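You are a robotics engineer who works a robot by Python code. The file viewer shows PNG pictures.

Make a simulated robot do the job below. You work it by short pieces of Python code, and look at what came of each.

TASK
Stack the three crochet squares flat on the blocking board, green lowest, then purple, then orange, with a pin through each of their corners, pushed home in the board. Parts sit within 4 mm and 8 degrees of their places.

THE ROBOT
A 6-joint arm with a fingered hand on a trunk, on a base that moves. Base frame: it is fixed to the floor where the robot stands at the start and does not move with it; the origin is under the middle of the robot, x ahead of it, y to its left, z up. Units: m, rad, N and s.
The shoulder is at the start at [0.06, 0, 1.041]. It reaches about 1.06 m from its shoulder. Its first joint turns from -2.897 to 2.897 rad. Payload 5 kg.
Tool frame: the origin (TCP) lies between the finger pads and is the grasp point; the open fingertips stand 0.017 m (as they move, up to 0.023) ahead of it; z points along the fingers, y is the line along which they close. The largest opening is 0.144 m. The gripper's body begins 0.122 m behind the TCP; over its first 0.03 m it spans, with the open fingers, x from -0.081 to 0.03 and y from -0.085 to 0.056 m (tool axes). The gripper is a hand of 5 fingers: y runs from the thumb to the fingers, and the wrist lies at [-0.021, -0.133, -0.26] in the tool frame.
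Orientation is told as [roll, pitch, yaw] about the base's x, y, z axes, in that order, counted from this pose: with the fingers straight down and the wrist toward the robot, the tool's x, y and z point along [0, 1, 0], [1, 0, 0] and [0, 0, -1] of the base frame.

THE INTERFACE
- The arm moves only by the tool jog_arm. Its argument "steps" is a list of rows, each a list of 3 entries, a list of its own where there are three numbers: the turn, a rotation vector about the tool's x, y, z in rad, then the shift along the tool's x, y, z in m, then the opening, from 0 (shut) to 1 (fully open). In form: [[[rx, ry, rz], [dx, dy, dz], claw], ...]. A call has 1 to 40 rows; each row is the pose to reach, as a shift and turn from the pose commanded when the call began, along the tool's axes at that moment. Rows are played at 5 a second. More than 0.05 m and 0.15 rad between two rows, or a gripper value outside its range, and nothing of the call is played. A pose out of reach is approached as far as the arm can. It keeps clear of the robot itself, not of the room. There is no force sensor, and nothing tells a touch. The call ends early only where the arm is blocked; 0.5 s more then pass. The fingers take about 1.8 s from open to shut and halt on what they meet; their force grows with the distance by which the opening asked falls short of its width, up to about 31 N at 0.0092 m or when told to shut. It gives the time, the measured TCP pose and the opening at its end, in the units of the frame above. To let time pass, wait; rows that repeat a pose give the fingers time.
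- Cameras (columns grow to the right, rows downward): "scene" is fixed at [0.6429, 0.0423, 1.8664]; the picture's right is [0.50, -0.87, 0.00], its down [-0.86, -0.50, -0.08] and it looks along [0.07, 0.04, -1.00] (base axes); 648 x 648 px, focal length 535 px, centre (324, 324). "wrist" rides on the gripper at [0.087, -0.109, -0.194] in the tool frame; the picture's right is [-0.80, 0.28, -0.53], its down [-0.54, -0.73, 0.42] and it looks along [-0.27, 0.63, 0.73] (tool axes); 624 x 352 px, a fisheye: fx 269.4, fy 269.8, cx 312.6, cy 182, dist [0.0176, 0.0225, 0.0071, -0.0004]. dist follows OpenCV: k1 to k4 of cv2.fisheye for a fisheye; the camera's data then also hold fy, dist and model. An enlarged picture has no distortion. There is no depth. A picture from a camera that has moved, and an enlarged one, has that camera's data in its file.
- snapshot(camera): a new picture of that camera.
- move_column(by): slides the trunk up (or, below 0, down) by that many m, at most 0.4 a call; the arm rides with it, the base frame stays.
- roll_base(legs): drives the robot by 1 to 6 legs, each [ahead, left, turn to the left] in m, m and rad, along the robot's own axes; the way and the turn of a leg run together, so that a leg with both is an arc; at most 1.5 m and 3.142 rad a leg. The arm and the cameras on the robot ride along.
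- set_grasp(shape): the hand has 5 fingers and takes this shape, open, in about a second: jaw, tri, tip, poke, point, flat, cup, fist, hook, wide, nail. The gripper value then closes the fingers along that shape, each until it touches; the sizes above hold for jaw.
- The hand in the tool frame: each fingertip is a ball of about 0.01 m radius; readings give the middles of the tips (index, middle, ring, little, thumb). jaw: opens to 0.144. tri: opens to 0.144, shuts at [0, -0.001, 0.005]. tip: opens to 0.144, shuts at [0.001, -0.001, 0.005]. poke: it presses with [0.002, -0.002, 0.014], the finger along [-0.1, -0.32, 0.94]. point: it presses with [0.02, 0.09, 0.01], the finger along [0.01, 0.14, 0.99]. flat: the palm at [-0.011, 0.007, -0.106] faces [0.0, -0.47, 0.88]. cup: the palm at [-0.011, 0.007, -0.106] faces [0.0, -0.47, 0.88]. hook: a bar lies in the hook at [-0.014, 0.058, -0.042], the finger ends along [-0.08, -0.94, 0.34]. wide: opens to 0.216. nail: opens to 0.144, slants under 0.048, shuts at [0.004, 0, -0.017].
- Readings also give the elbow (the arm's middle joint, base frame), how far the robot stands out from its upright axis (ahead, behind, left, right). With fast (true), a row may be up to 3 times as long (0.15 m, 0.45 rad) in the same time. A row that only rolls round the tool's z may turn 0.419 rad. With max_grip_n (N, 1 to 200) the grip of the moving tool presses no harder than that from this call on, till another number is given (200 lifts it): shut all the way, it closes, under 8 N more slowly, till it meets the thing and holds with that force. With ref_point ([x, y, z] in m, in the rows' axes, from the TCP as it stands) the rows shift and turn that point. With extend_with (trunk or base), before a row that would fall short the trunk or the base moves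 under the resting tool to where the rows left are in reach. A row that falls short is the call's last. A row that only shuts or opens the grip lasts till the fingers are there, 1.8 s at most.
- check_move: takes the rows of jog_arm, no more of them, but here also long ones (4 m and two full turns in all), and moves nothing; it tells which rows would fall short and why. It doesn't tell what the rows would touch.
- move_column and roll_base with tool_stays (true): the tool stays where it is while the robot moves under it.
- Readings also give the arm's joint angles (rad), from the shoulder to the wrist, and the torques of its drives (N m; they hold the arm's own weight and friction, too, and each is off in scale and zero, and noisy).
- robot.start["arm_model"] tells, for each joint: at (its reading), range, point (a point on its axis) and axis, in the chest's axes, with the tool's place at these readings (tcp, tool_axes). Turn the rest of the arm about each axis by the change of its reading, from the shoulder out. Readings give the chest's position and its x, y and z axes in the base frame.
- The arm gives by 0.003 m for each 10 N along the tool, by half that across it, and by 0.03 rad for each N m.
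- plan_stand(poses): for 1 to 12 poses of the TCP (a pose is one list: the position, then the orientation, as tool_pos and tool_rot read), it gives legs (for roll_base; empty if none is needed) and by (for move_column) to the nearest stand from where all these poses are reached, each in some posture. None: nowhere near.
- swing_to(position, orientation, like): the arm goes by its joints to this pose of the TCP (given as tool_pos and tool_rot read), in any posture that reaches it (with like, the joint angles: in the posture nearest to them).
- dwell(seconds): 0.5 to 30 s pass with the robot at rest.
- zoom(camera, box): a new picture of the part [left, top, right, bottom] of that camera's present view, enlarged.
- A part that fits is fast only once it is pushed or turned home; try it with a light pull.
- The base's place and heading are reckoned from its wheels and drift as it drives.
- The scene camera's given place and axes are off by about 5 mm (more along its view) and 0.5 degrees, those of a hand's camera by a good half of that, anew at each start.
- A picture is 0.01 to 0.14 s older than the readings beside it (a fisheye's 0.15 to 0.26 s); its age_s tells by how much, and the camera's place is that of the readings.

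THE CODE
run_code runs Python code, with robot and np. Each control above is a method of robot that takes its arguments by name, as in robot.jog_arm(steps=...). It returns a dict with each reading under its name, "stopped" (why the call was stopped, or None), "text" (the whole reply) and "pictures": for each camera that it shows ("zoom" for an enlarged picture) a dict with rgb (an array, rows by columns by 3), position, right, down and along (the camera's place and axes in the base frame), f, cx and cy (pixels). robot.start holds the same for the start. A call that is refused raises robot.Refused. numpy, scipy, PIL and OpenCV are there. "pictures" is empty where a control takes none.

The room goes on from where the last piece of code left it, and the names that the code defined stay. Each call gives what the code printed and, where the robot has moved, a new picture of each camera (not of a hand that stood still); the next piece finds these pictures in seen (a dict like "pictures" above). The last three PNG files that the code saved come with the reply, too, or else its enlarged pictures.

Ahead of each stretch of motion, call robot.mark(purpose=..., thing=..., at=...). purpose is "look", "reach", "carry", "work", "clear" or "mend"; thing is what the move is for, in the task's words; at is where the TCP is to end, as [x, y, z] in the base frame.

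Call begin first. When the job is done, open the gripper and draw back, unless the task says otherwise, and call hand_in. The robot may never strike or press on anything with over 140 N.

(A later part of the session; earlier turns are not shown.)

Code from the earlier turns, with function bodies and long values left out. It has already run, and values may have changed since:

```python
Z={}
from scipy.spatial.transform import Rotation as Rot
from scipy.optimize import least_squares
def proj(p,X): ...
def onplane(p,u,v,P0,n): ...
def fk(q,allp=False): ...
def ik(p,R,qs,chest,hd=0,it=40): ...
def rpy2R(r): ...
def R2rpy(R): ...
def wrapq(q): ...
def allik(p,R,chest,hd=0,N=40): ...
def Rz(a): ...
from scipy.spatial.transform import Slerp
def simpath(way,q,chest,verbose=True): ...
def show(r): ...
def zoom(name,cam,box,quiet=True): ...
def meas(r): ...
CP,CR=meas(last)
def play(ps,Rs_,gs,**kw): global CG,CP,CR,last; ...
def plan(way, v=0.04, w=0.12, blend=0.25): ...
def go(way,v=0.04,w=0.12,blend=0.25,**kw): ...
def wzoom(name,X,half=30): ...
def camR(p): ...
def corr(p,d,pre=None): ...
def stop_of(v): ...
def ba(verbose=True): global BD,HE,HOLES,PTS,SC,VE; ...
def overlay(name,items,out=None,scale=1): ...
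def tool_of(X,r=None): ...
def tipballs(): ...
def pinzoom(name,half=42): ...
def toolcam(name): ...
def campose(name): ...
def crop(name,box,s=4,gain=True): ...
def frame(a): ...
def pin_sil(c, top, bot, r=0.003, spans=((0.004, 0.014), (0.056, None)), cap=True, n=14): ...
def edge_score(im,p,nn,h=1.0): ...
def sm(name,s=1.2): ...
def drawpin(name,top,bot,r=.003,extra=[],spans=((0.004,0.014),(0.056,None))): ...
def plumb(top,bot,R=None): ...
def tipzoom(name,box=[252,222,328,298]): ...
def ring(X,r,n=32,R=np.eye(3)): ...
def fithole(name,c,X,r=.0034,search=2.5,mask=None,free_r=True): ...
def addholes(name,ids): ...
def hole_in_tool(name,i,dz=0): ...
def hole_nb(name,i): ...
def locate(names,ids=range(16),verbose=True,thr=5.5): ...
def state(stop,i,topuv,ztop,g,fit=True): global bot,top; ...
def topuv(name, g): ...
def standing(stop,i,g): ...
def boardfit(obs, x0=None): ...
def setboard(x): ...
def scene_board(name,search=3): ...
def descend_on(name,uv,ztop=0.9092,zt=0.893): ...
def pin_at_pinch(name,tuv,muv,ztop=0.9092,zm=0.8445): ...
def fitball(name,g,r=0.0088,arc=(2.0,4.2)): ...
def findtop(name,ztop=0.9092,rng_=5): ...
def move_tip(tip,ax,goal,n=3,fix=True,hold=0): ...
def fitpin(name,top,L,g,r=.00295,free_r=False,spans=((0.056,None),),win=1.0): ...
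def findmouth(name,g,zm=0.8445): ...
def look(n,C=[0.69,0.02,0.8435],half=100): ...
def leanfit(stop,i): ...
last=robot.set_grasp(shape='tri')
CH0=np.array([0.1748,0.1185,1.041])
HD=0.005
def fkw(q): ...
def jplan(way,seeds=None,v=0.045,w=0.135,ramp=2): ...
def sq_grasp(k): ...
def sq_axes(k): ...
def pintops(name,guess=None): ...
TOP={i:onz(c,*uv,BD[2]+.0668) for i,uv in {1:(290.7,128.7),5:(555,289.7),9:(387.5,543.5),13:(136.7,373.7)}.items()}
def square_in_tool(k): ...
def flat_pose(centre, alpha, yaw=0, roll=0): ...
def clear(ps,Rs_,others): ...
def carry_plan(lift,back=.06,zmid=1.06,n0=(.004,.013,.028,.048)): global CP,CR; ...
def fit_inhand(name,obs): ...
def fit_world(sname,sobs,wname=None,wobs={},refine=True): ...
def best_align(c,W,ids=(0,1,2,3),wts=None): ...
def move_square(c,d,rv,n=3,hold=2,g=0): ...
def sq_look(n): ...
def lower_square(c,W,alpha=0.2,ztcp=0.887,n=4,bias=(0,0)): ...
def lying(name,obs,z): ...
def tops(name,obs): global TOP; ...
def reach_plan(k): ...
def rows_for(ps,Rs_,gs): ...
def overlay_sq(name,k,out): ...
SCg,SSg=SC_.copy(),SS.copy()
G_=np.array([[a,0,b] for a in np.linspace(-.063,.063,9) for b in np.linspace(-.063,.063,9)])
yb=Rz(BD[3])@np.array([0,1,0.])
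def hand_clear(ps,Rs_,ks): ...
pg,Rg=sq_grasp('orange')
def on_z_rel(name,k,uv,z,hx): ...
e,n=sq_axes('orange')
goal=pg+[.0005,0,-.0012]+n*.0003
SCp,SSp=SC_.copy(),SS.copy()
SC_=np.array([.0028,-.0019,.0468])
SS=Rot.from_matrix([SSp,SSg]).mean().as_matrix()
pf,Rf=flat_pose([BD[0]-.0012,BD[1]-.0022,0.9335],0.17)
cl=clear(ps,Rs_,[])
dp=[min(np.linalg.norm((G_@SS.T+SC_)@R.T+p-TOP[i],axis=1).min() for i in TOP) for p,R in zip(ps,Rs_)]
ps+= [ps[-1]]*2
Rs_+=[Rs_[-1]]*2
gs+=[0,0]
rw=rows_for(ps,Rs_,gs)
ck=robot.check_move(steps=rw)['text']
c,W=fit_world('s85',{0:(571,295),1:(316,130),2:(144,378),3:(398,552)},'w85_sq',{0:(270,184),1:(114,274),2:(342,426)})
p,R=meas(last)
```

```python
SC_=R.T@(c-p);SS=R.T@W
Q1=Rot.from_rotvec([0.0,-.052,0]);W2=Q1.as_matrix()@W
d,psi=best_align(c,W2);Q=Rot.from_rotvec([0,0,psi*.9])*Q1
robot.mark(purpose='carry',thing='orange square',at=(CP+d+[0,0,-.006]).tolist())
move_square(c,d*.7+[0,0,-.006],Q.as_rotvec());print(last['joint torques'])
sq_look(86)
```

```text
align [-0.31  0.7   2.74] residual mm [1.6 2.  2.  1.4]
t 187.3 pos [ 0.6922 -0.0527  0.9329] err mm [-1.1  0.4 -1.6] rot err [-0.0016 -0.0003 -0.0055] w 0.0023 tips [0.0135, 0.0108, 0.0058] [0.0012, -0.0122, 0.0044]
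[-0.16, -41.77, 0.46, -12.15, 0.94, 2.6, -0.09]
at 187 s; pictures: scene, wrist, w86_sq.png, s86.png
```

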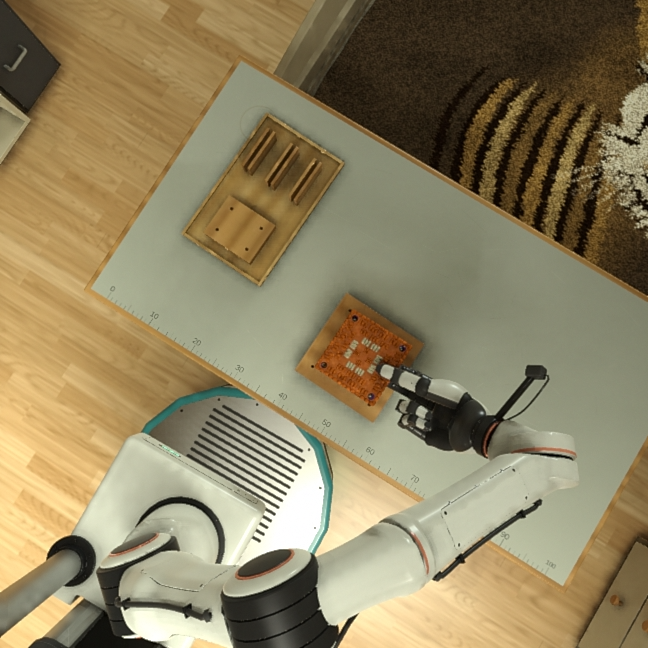

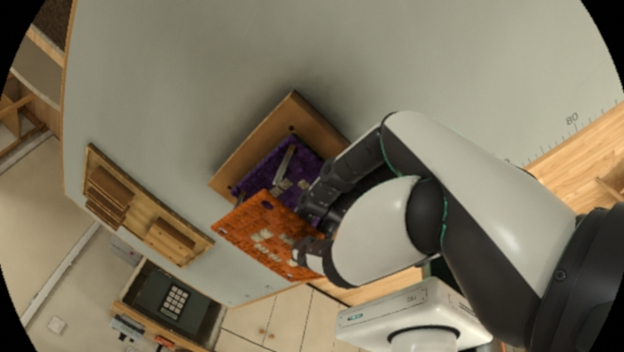

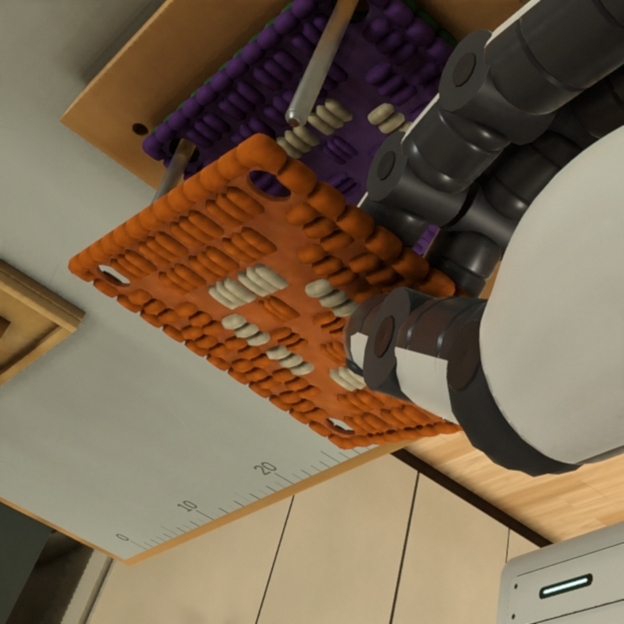

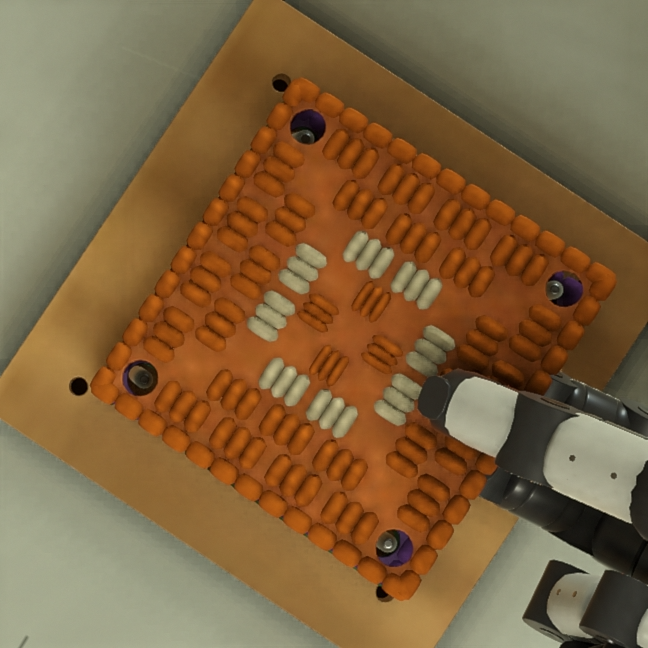

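```python
c,W=fit_world('s86',{0:(565,289),1:(308,127),2:(140,378),3:(394,548)},'w86_sq',{0:(270,184),1:(114,274),2:(342,426)})
d,psi=best_align(c,W)
p,R=meas(last);print(R.T@(c-p),R.T@W,W)
```

```text
dx [ 0.0003  0.0008  0.0005 -0.0011  0.0021  0.0007 -0.0002  0.0002 -0.0003] res 0.5
 hole over pin 5 [-1.1 -0.  25.1]
 hole over pin 1 [2.9 1.2 5.8]
 hole over pin 13 [-1.   1.5  6.8]
 hole over pin 9 [-0.2  0.3 26.1]
align [-0.59 -1.2   0.74] residual mm [1.6 2.  2.  1.4]
[ 0.0042 -0.0019  0.0468] [[ 0.9921 -0.0362  0.1204]
 [ 0.0362  0.9993  0.0019]
 [-0.1204  0.0025  0.9927]] [[ 0.9972 -0.024   0.0711]
 [-0.0744 -0.1915  0.9787]
 [-0.0099 -0.9812 -0.1927]]
at 187 s; pictures: none, as the robot has not moved
```

```python
SC_=R.T@(c-p);SS=R.T@W
cc=CP+CR@SC_;dd=d*.75;rv=np.array([0,0,psi*.6])
Rn=Rot.from_rotvec(rv).as_matrix()@CR
zs=[0,-.001,-.004,-.008,-.013,-.018,-.022,-.026,-.0295,-.0295]
pp=[cc+dd+[0,0,z]-Rn@SC_ for z in zs]
robot.mark(purpose='carry',thing='orange square',at=pp[-1].tolist())
play(pp,[Rn]*len(pp),[0]*len(pp));print(last['joint torques'],last['fingertips'])
sq_look(87)
```

```text
t 189.4 pos [ 0.6922 -0.0539  0.9049] err mm [-0.8  0.2 -0.1] rot err [ 0.0003  0.0012 -0.    ] w 0.0023 tips [0.0135, 0.0108, 0.0058] [0.0012, -0.0122, 0.0044]
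[0.24, -42.57, 0.62, -11.87, 1.0, 2.61, -0.14] [[0.0135, 0.0108, 0.0058], [-0.0124, 0.0106, 0.0045], [-0.0361, -0.0061, -0.093], [-0.0528, -0.0076, -0.0997], [0.0012, -0.0122, 0.0044]]
at 189 s; pictures: scene, wrist, w87_sq.png, s87.png
```

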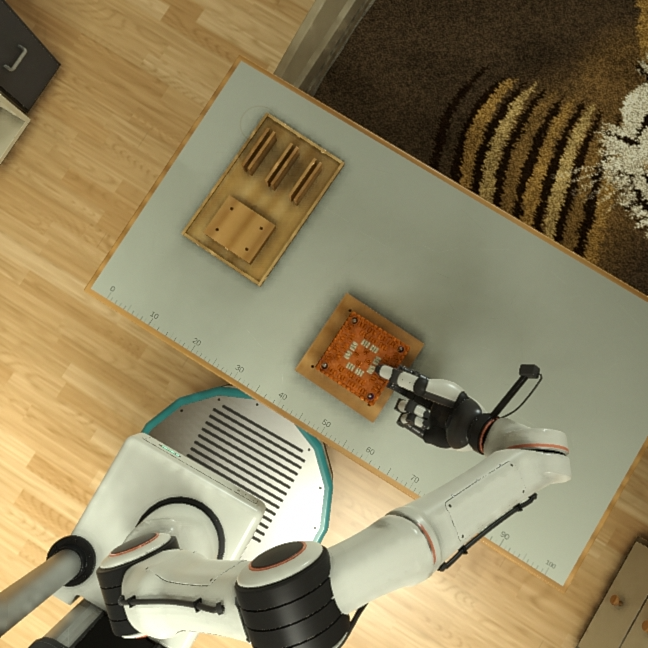

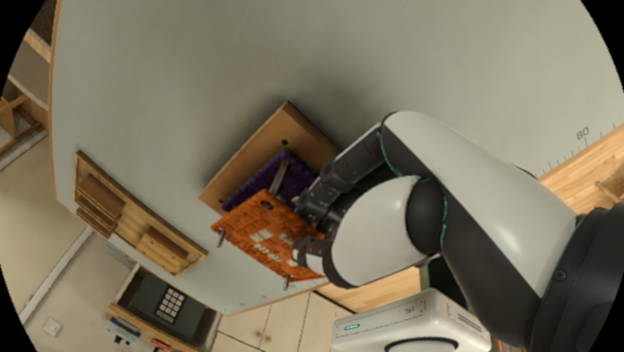

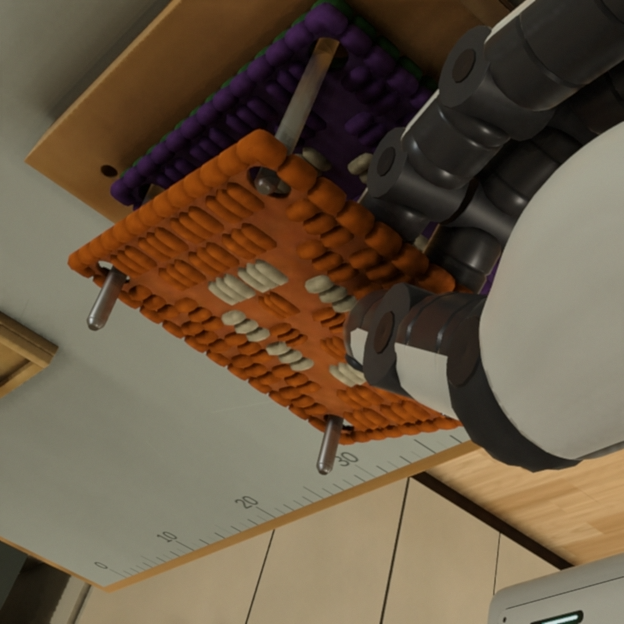

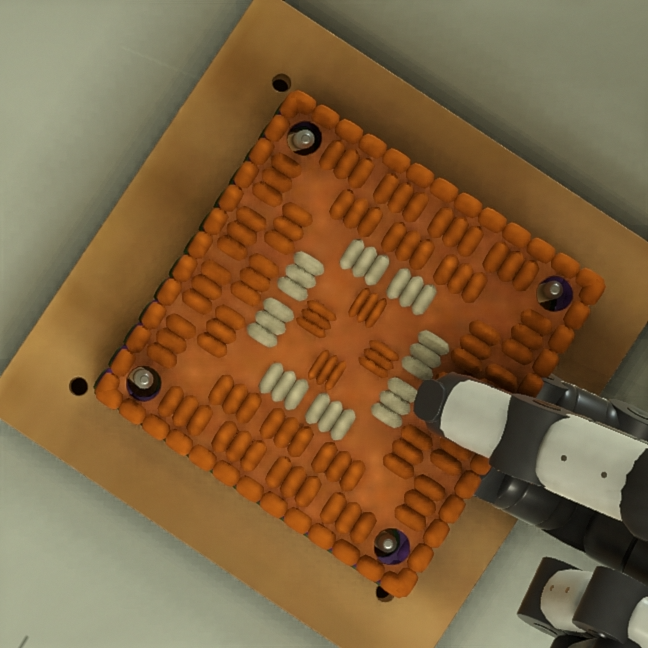

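```python
c,W=fit_world('s87',{0:(555,293),1:(304,138),2:(143,384),3:(392,546)},'w87_sq',{0:(269,181),1:(113,271),2:(341,422)})
p,R=meas(last);SC_=R.T@(c-p);SS=R.T@W
robot.mark(purpose='carry',thing='orange square',at=[float(p[0]),float(p[1]),0.900])
lower_square(c,W,alpha=0.23,ztcp=0.900,n=3,bias=(-.0005,0.0003));print(last['joint torques'],last['fingertips'])
sq_look(88)
```

```text
dx [-0.     -0.0001 -0.0002  0.0006 -0.0023 -0.0008 -0.0007 -0.0001 -0.0005] res 0.6
 hole over pin 5 [-1.1 -0.9 -3.2]
 hole over pin 1 [  2.    0.4 -22.2]
 hole over pin 13 [ -1.9  -0.2 -21.3]
 hole over pin 9 [-0.3 -1.5 -2.2]
d [ 0.0008  0.0028 -0.0067] rv [-0.0391 -0.0065 -0.0082]
t 190.5 pos [ 0.6948 -0.0494  0.8996] err mm [ 1.4  1.5 -0.5] rot err [ 0.002  -0.0022 -0.0011] w 0.0023 tips [0.0135, 0.0108, 0.0058] [0.0012, -0.0122, 0.0044]
[-0.6, -41.88, 0.48, -12.34, 0.94, 2.49, -0.02] [[0.0135, 0.0108, 0.0058], [-0.0124, 0.0106, 0.0045], [-0.0361, -0.0061, -0.093], [-0.0528, -0.0076, -0.0997], [0.0012, -0.0122, 0.0044]]
at 190 s; pictures: scene, wrist, w88_sq.png, s88.png
```

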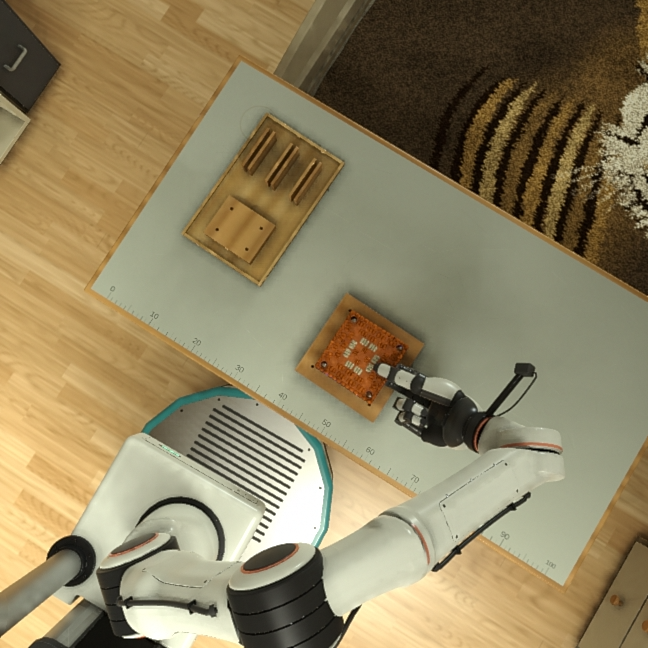

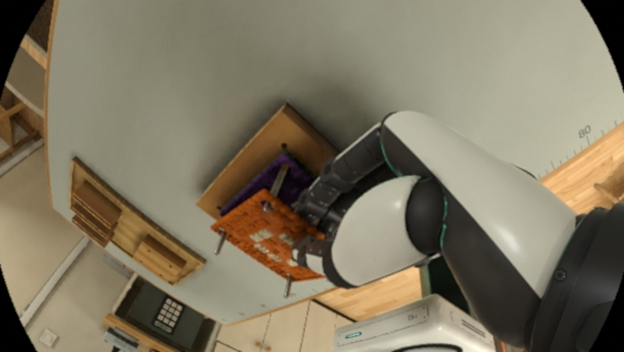

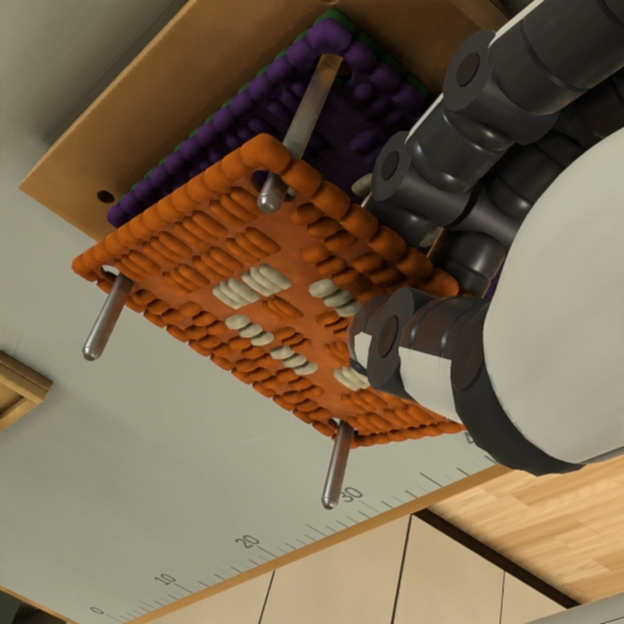

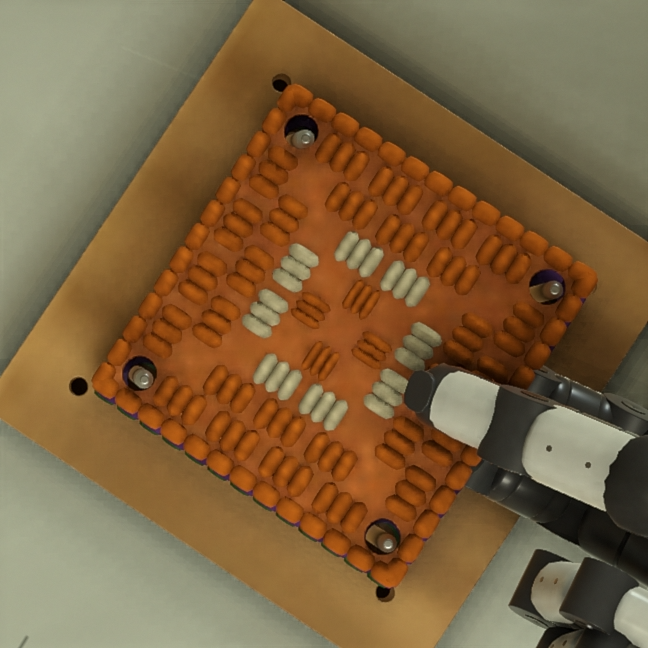

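```python
p0=CP+[0,0,.001]
pp=[p0,p0]+[p0-yb*a+[0,0,z] for a,z in zip((.004,.010,.017,.024,.032,.042,.05),(.001,.001,.002,.002,.003,.004,.005))]
robot.mark(purpose='clear',thing='orange square',at=pp[-1].tolist())
play(pp,[CR]*9,[0,.07]+[.07]*7);print(last['joint torques'])
sq_look(89)
```

```text
t 193.4 pos [ 0.6893 -0.1     0.9048] err mm [-0.4  0.7 -1.3] rot err [ 0.002  -0.0022  0.0009] w 0.0094 tips [0.0123, 0.0149, 0.0066] [0.0, -0.0168, 0.0038]
[-0.46, -42.68, 0.53, -12.78, 0.95, 2.63, -0.1]
at 193 s; pictures: scene, wrist, w89_sq.png, s89.png
```

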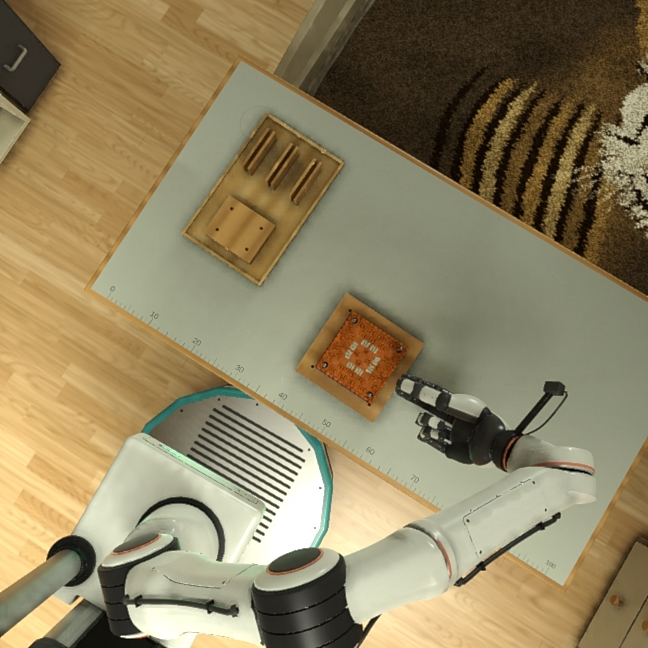

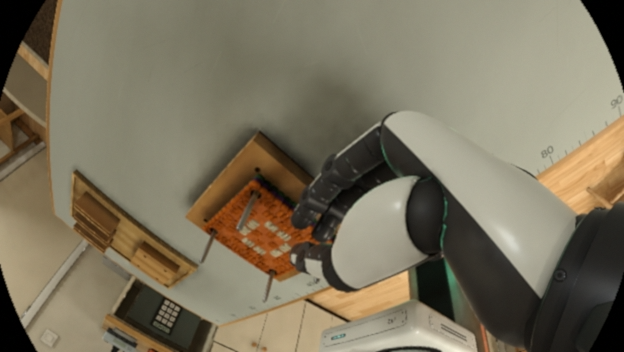

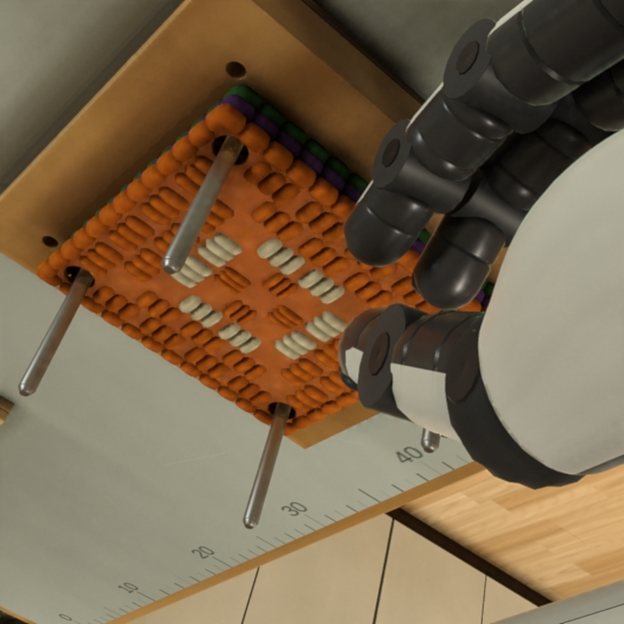

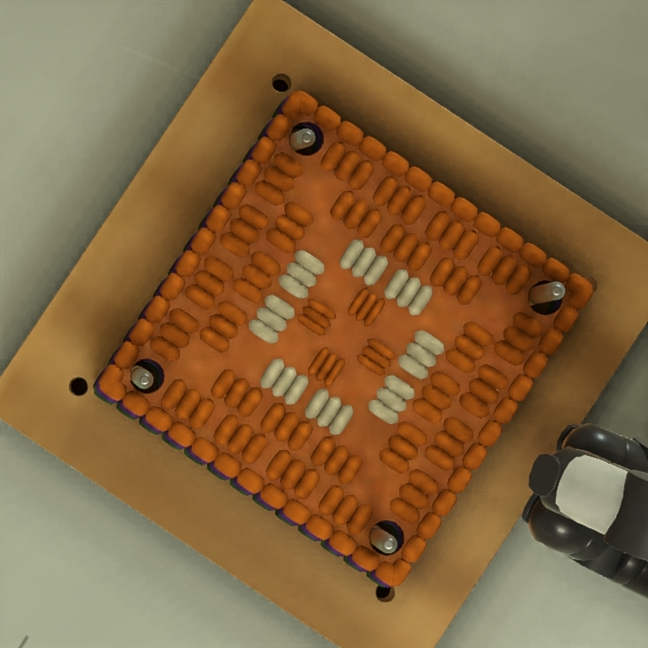

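```python
obsO={0:(545.5,297.5),1:(306.5,139),2:(147.5,377),3:(386.5,537.5)}
for z in(.011,.014,.017):lying('s89',obsO,BD[2]+z)
tops('s89',{1:(306,138),5:(557.5,290),9:(389.5,545),13:(145.5,378)})
cs=corr(Z['s89'],SC);cw=corr(Z['w89_sq'],HE)
def tri2(a,b):
    s=least_squares(lambda X:np.r_[proj(cs,X)[0]-a,proj(cw,X)[0]-b],[.7,0,.86],x_scale=1e-3);return ((s.x-BD[:3])*1e3).round(1),np.abs(s.fun).max().round(1)
print('board hole ff',tri2((587.5,286),(236,69.5)),tri2((281.5,83),(49.5,241.5)))
print('orange holes',tri2(obsO[0],(230,149)),tri2(obsO[1],(79,276)),tri2(obsO[2],(282,411)))
print('pin tops',tri2((557.5,290),(171,267)),tri2((306,138),(25,392)),tri2((145.5,378),(250,524)),tri2((389.5,545),(430,448)))
print({i:((PTS[f'h{i}']-BD[:3])*1e3).round(1) for i in (1,5,9,13)})
wzoom('w90',PTS['h5']+[-.01,-.01,.008],35)
```

```text
centre offset mm [ 1.4 -3.9] turn deg -0.07 scale 1.0066
centre offset mm [ 1.2 -3.7] turn deg -0.07 scale 1.0036
centre offset mm [ 1.1 -3.6] turn deg -0.07 scale 1.0006
{1: array([-3.9, -3.4]), 5: array([ 0.4, -1.1]), 9: array([-0.7, -0.9]), 13: array([ 0. , -3.6])}
board hole ff (array([ 59.7, -69.9,   0.2]), np.float64(0.6)) (array([69.5, 60.1,  0.6]), np.float64(0.2))
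orange holes (array([ 47. , -57.2,  18.4]), np.float64(0.8)) (array([54.5, 42.5, 18.9]), np.float64(0.1)) (array([-45.4,  49.8,  19.5]), np.float64(0.7))
pin tops (array([ 46.1, -54.8,  66.6]), np.float64(1.5)) (array([49.6, 42.7, 67.1]), np.float64(0.3)) (array([-46.7,  49.7,  66.9]), np.float64(1.9)) (array([-54.6, -47.2,  67.2]), np.float64(1.3))
{1: array([53.5, 46.2,  0. ]), 5: array([ 46.2, -53.5,   0. ]), 9: array([-53.5, -46.2,   0. ]), 13: array([-46.2,  53.5,   0. ])}
at 193 s; pictures: w90.png
```

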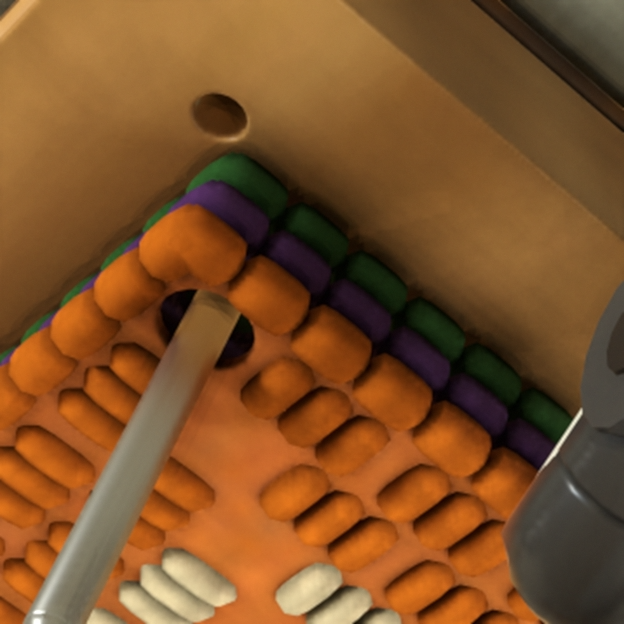

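```python
def Ra(a):return Rz(BD[3])@np.array([[1,0,0],[0,-np.sin(a),-np.cos(a)],[0,np.cos(a),-np.sin(a)]]).T
F=np.array([-.0035,.082,.0055]);Rn_=Ra(.8)
def bw(x,y,z):return np.array(BD[:3])+Rz(BD[3])@np.array([x,y,z])
pre=bw(0,-.0725-.0037-.007,.0140)-Rn_@F
mid=bw(0,-.0725-.0037-.022,.040)-Rn_@F
print(CP,mid,pre)
N=12;sl=Slerp([0,1],Rot.from_matrix([CR,Rn_]))
ps=[];Rs_=[];gs=[]
for i in range(1,N+1):
    t=i/N;s=min(1,t/.8);s=s*s*(3-2*s)
    g=min(1,.07+.93*i/9)
    R=sl(s).as_matrix()
    Fg=np.array([-.0035,.0155+(.082-.0155)*(g-.07)/.93,.0055])
    F0=CP+CR@np.array([-.0035,.0155,.0055]);F1=mid+Rn_@F;F2=pre+Rn_@F
    u=t*t*(3-2*t)
    Fw=(1-u)**2*F0+2*u*(1-u)*(F1+[0,-.005,.035])+u*u*F2
    ps.append(Fw-R@Fg);Rs_.append(R);gs.append(g)
    kn=ps[-1]+R@np.array([0,.058+.045*(g-.07)/.93,-.035])
    print(np.round(ps[-1],3),round(g,2),'tip',np.round((Fw-BD[:3])*1e3),'knuckle',np.round((kn-BD[:3])*1e3))
ps+=[ps[-1]];Rs_+=[Rs_[-1]];gs+=[1]
rw=rows_for(ps,Rs_,gs);print(np.linalg.norm(np.diff([r[0] for r in rw],axis=0),axis=1).max(),np.linalg.norm(np.diff([r[1] for r in rw],axis=0),axis=1).max())
print(robot.check_move(steps=rw)['text'])
q=last['joint angles']
for p_,R_ in zip(ps[::3],Rs_[::3]):
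    q=ik(p_,R_,q,CH0,HD)[0];print(np.round(q,2))
```

```text
[ 0.6897 -0.1007  0.9061] [ 0.6952 -0.0484  0.9441] [ 0.6963 -0.0334  0.9181]
[ 0.69  -0.099  0.914] 0.17 tip [ -9. -94.  48.] knuckle [  -3. -143.   19.]
[ 0.69  -0.097  0.924] 0.28 tip [ -8. -95.  50.] knuckle [  -3. -145.   26.]
[ 0.69  -0.093  0.934] 0.38 tip [ -8. -96.  53.] knuckle [  -4. -146.   35.]
[ 0.691 -0.087  0.941] 0.48 tip [ -8. -97.  55.] knuckle [  -4. -147.   43.]
[ 0.691 -0.08   0.946] 0.59 tip [ -8. -97.  55.] knuckle [  -5. -147.   50.]
[ 0.692 -0.071  0.948] 0.69 tip [ -7. -96.  53.] knuckle [  -5. -145.   53.]
[ 0.694 -0.06   0.945] 0.79 tip [ -7. -94.  47.] knuckle [  -6. -142.   53.]
[ 0.695 -0.049  0.941] 0.9 tip [ -7. -91.  40.] knuckle [  -6. -137.   50.]
[ 0.696 -0.039  0.935] 1 tip [ -6. -89.  31.] knuckle [  -6. -132.   45.]
[ 0.696 -0.036  0.927] 1 tip [ -6. -86.  23.] knuckle [  -6. -129.   37.]
[ 0.696 -0.034  0.92 ] 1 tip [ -6. -84.  16.] knuckle [  -6. -127.   31.]
[ 0.696 -0.033  0.918] 1 tip [ -6. -83.  14.] knuckle [  -6. -126.   28.]
0.09032749559789438 0.01181652745417223
every row is in reach
fingertips at the last pose, as now bent (base frame): [[0.708, -0.041, 0.903], [0.683, -0.04, 0.904], [0.656, -0.08, 0.983], [0.64, -0.084, 0.99], [0.697, -0.019, 0.926]]
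[ 0.78  0.69  0.    1.44 -0.16  1.88  0.01]
[ 0.73  0.49  0.    1.57 -0.17  1.71  0.21]
[ 0.6   0.29  0.    1.75 -0.21  1.45  0.53]
[ 0.51  0.23  0.    1.86 -0.24  1.3   0.72]
[ 0.5   0.24  0.    1.87 -0.23  1.28  0.73]
at 193 s; pictures: scene, wrist
```

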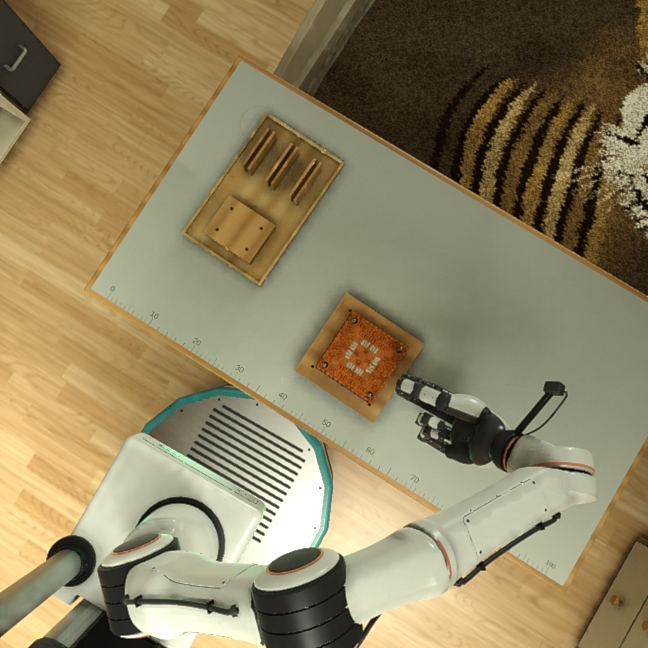

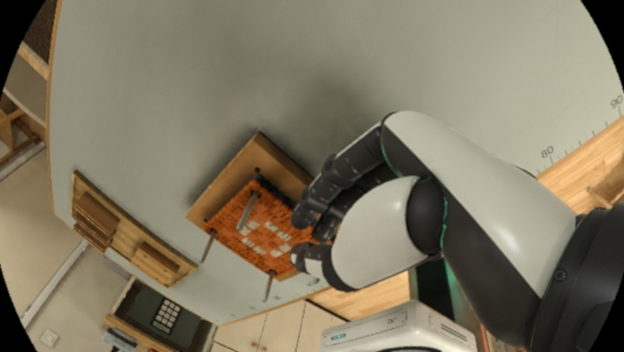

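```python
for i,dz in zip((-1,-2,-3),(.0015,.0015,.001)):ps[i]=ps[i]+[0,0,dz]
robot.mark(purpose='reach',thing='stack of crochet squares',at=ps[-1].tolist())
play(ps,Rs_,gs);print(last['joint torques'],last['fingertips'])
p,R=meas(last)
def inb(X):return np.round(Rz(-BD[3])@(X-np.array(BD[:3]))*1e3,1)
print([inb(p+R@np.array(t)) for t in last['fingertips']])
wzoom('w91',bw(0,-.06,.012),60);zoom('s91','scene',[298,295,418,415])
```

```text
t 196.5 pos [ 0.6964 -0.0329  0.9267] err mm [0.1 0.5 7.1] rot err [-0.0058  0.0004 -0.0044] w 0.1302 tips [0.0134, 0.0808, 0.0047] [0.0012, -0.0834, 0.0033]
[1.47, -18.51, 0.45, -7.9, -1.23, -1.84, -0.01] [[0.0134, 0.0808, 0.0047], [-0.013, 0.0683, 0.0068], [-0.0356, -0.0099, -0.0792], [-0.0521, -0.0108, -0.0885], [0.0012, -0.0834, 0.0033]]
[array([ 16.7, -82.8,  24.3]), array([ -9.7, -72.2,  31.5]), array([-32.3, -75.2, 147.6]), array([-48.8, -81. , 155. ]), array([  5. ,  34.8, 139. ])]
at 197 s; pictures: scene, wrist, w91.png, s91.png
```

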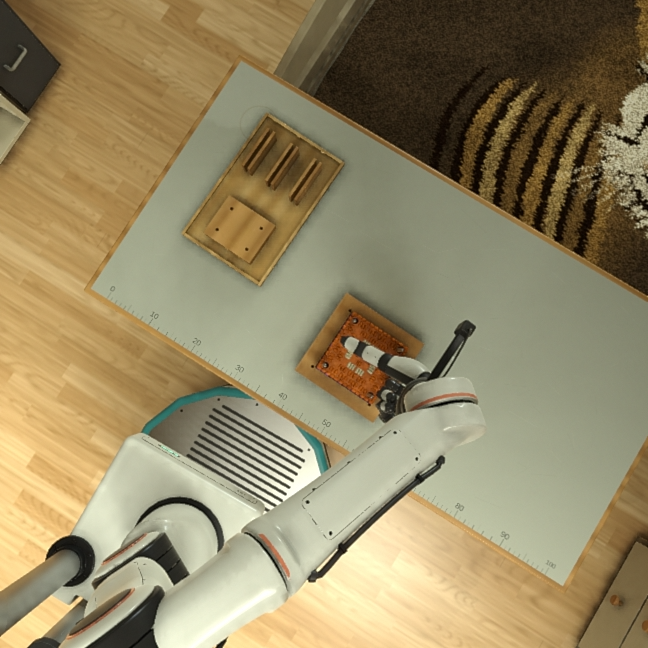

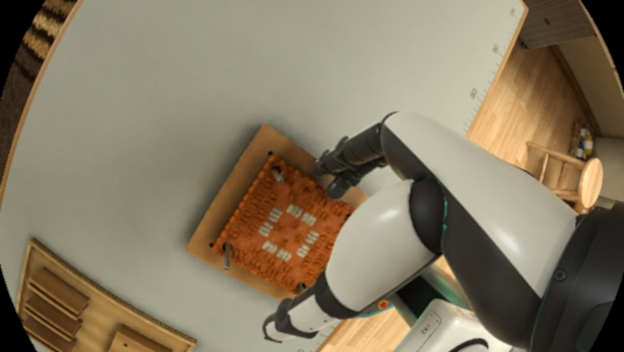

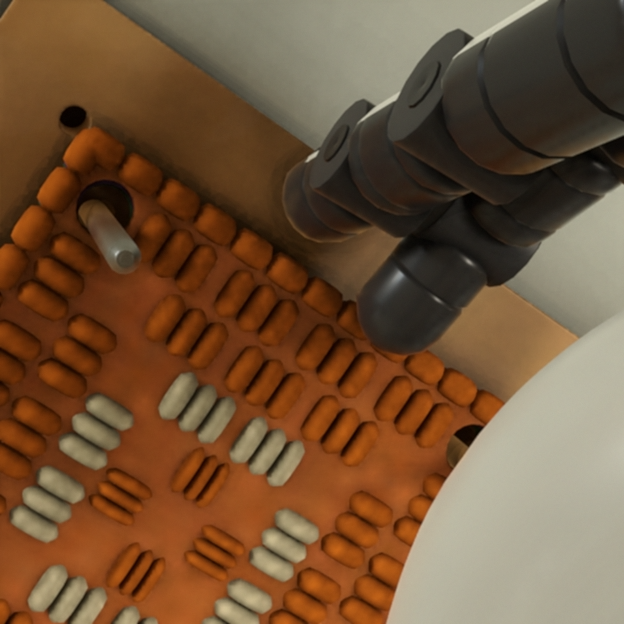

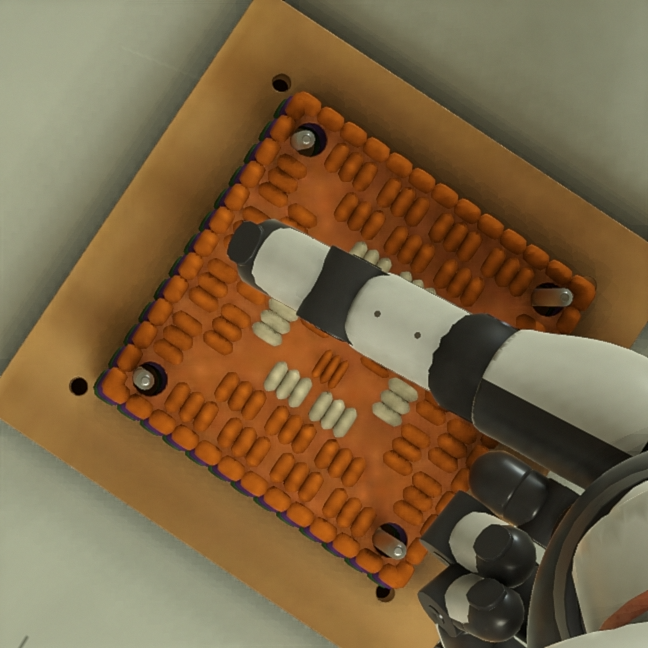

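```python
pm_,Rm_=meas(last)
pp=[pm_+yb*a+[0,0,z] for a,z in [(.002,.001),(.005,.007),(.005,.013),(.001,.016),(-.003,.015),(-.003,.015)]]
robot.mark(purpose='mend',thing='stack of crochet squares',at=pp[-1].tolist())
play(pp,[CR]*len(pp),[1]*len(pp));print(last['joint torques'],last['fingertips'])
p,R=meas(last);print([inb(p+R@np.array(t)) for t in last['fingertips']])
wzoom('w92',bw(0,-.06,.012),60);zoom('s92','scene',[298,295,418,415])
```

```text
t 198.2 pos [ 0.6941 -0.0355  0.9396] err mm [-2.1  0.4 -2.1] rot err [ 0.0042  0.0004 -0.0007] w 0.136 tips [0.0134, 0.0808, 0.0047] [0.0012, -0.0834, 0.0033]
[-0.51, -30.8, 0.49, -14.83, 0.21, 0.3, -0.06] [[0.0134, 0.0808, 0.0047], [-0.012, 0.0818, 0.005], [-0.0356, -0.0099, -0.0792], [-0.0521, -0.0108, -0.0885], [0.0012, -0.0834, 0.0033]]
[array([ 14.8, -84.9,  36.7]), array([-10.6, -85.4,  35.8]), array([-34.1, -78.8, 160.1]), array([-50.6, -84.6, 167.4]), array([  2.7,  31.4, 152.6])]
at 199 s; pictures: scene, wrist, w92.png, s92.png
```

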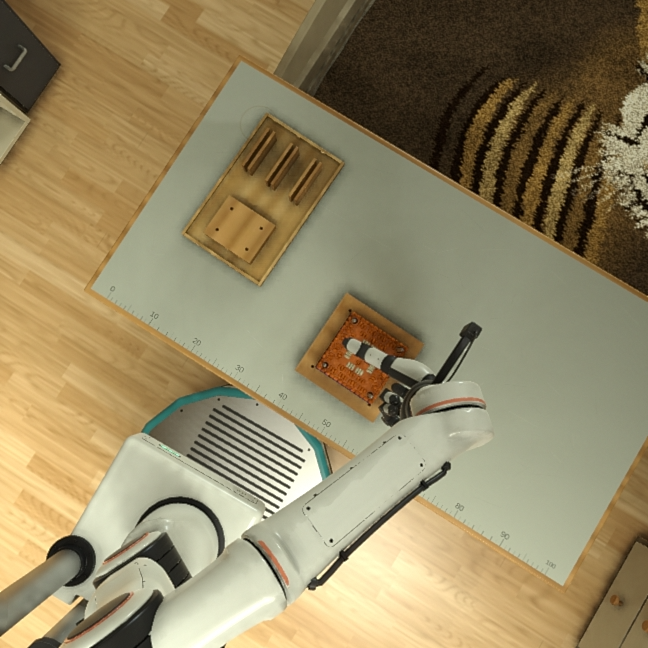

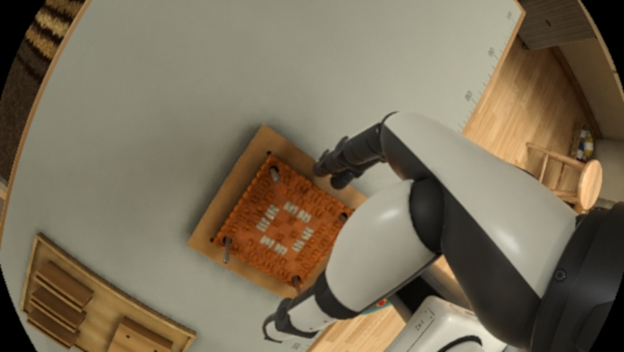

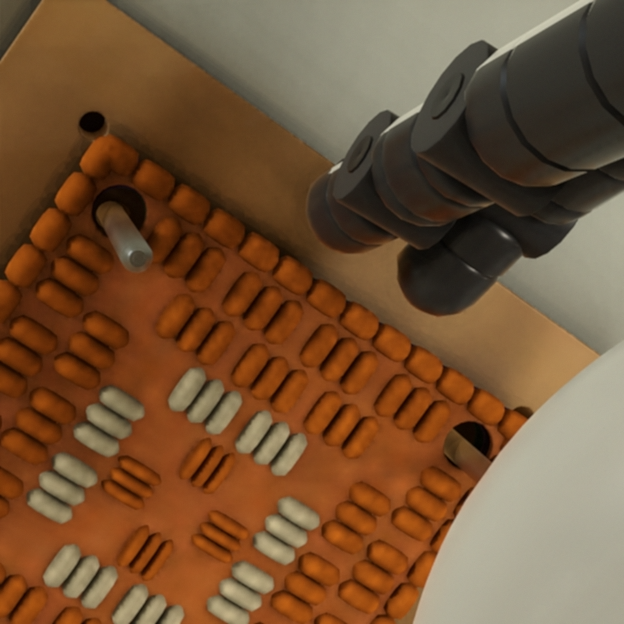

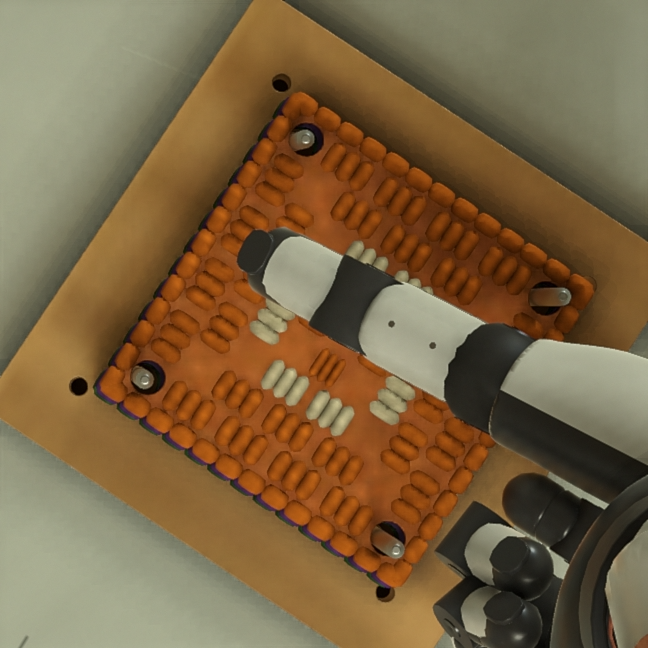

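```python
F=(np.array(last['fingertips'][0])+np.array(last['fingertips'][1]))/2
tw=[(-.0855,.031),(-.0855,.023),(-.084,.017),(-.081,.0145),(-.078,.0142),(-.076,.014),(-.0745,.014),(-.0735,.014),(-.0735,.014)]
pp=[bw(.001,y,z)-CR@F for y,z in tw]
robot.mark(purpose='work',thing='stack of crochet squares',at=pp[-1].tolist())
play(pp,[CR]*len(pp),[1]*len(pp));print(last['joint torques'],last['fingertips'])
p,R=meas(last);print([inb(p+R@np.array(t)) for t in last['fingertips']])
wzoom('w93',bw(0,-.06,.012),60);zoom('s93','scene',[298,295,418,415])
```

```text
t 200.5 pos [ 0.6927 -0.0241  0.918 ] err mm [-1.1 -0.5  0.8] rot err [ 0.0022 -0.0002  0.0036] w 0.1361 tips [0.0134, 0.0808, 0.0047] [0.0012, -0.0834, 0.0033]
[-0.53, -31.12, 0.3, -13.96, 0.18, 0.26, -0.02] [[0.0134, 0.0808, 0.0047], [-0.012, 0.0818, 0.005], [-0.0356, -0.0099, -0.0792], [-0.0521, -0.0108, -0.0885], [0.0012, -0.0834, 0.0033]]
[array([ 12.8, -73.7,  15.2]), array([-12.6, -74.3,  14.3]), array([-36.2, -67.5, 138.6]), array([-52.7, -73.4, 145.8]), array([  0.2,  42.8, 130.8])]
at 201 s; pictures: scene, wrist, w93.png, s93.png
```

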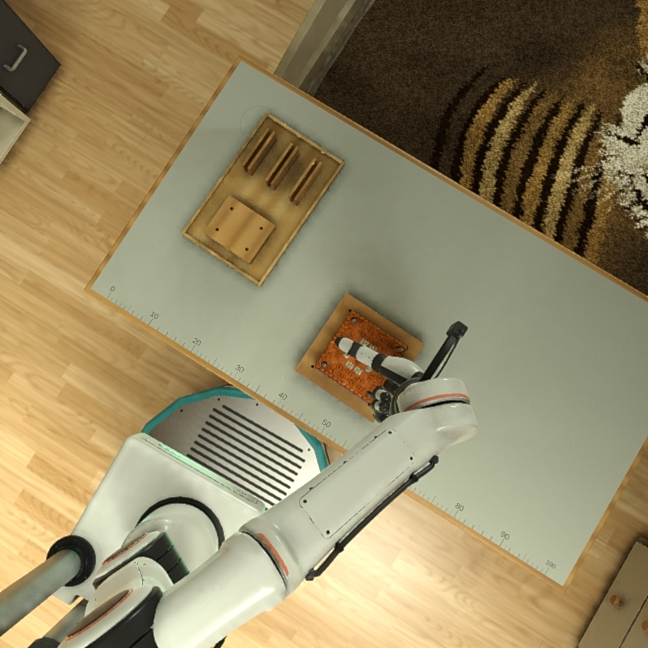

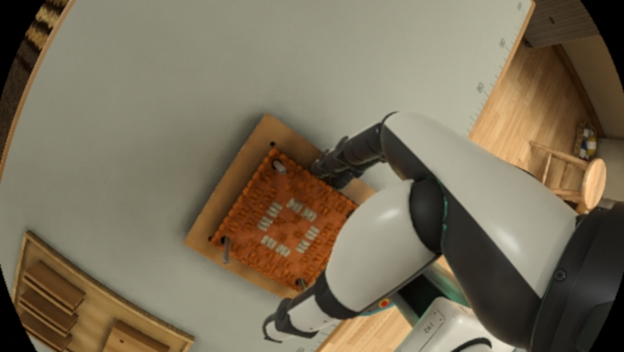

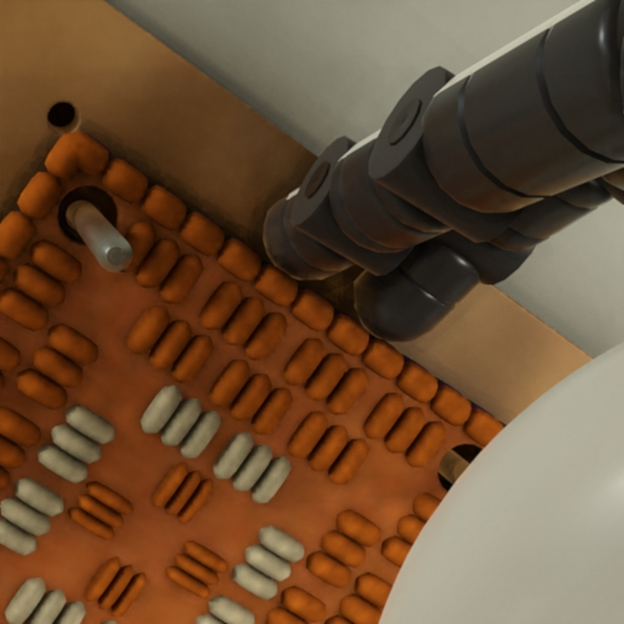

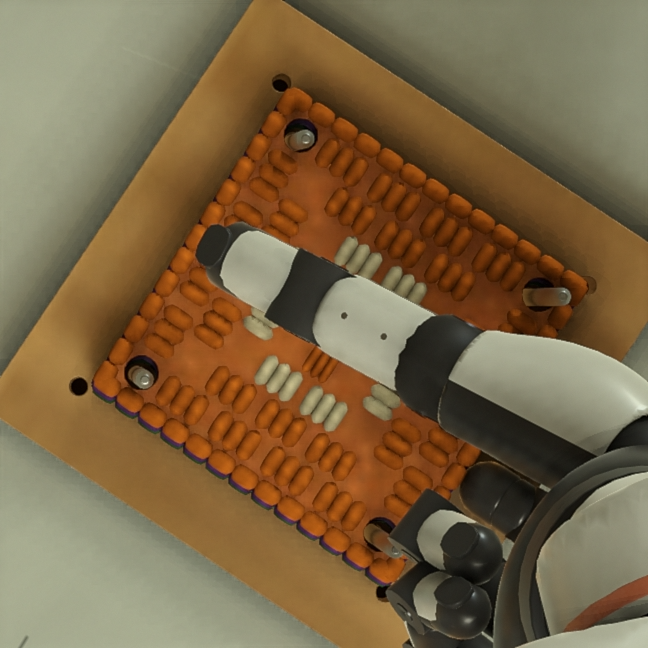

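```python
lying('s93',{0:(539.5,295),1:(301,135.5),2:(141.5,373.5),3:(380,534)},BD[2]+.018)
tops('s93',{1:(306,138),5:(564,296.5),9:(397,550),13:(145.5,378)})
zoom('s94a','scene',[308,355,338,385]);zoom('s94b','scene',[338,305,368,335]);wzoom('w94',bw(-.03,-.0625,.012),25)
```

```text
centre offset mm [ 1.  -1.2] turn deg -0.2 scale 0.9993
{1: array([-3.9, -3.4]), 5: array([-0.4, -4. ]), 9: array([-0.9, -3.8]), 13: array([ 0. , -3.6])}
at 204 s; pictures: s94a.png, s94b.png, w94.png
```

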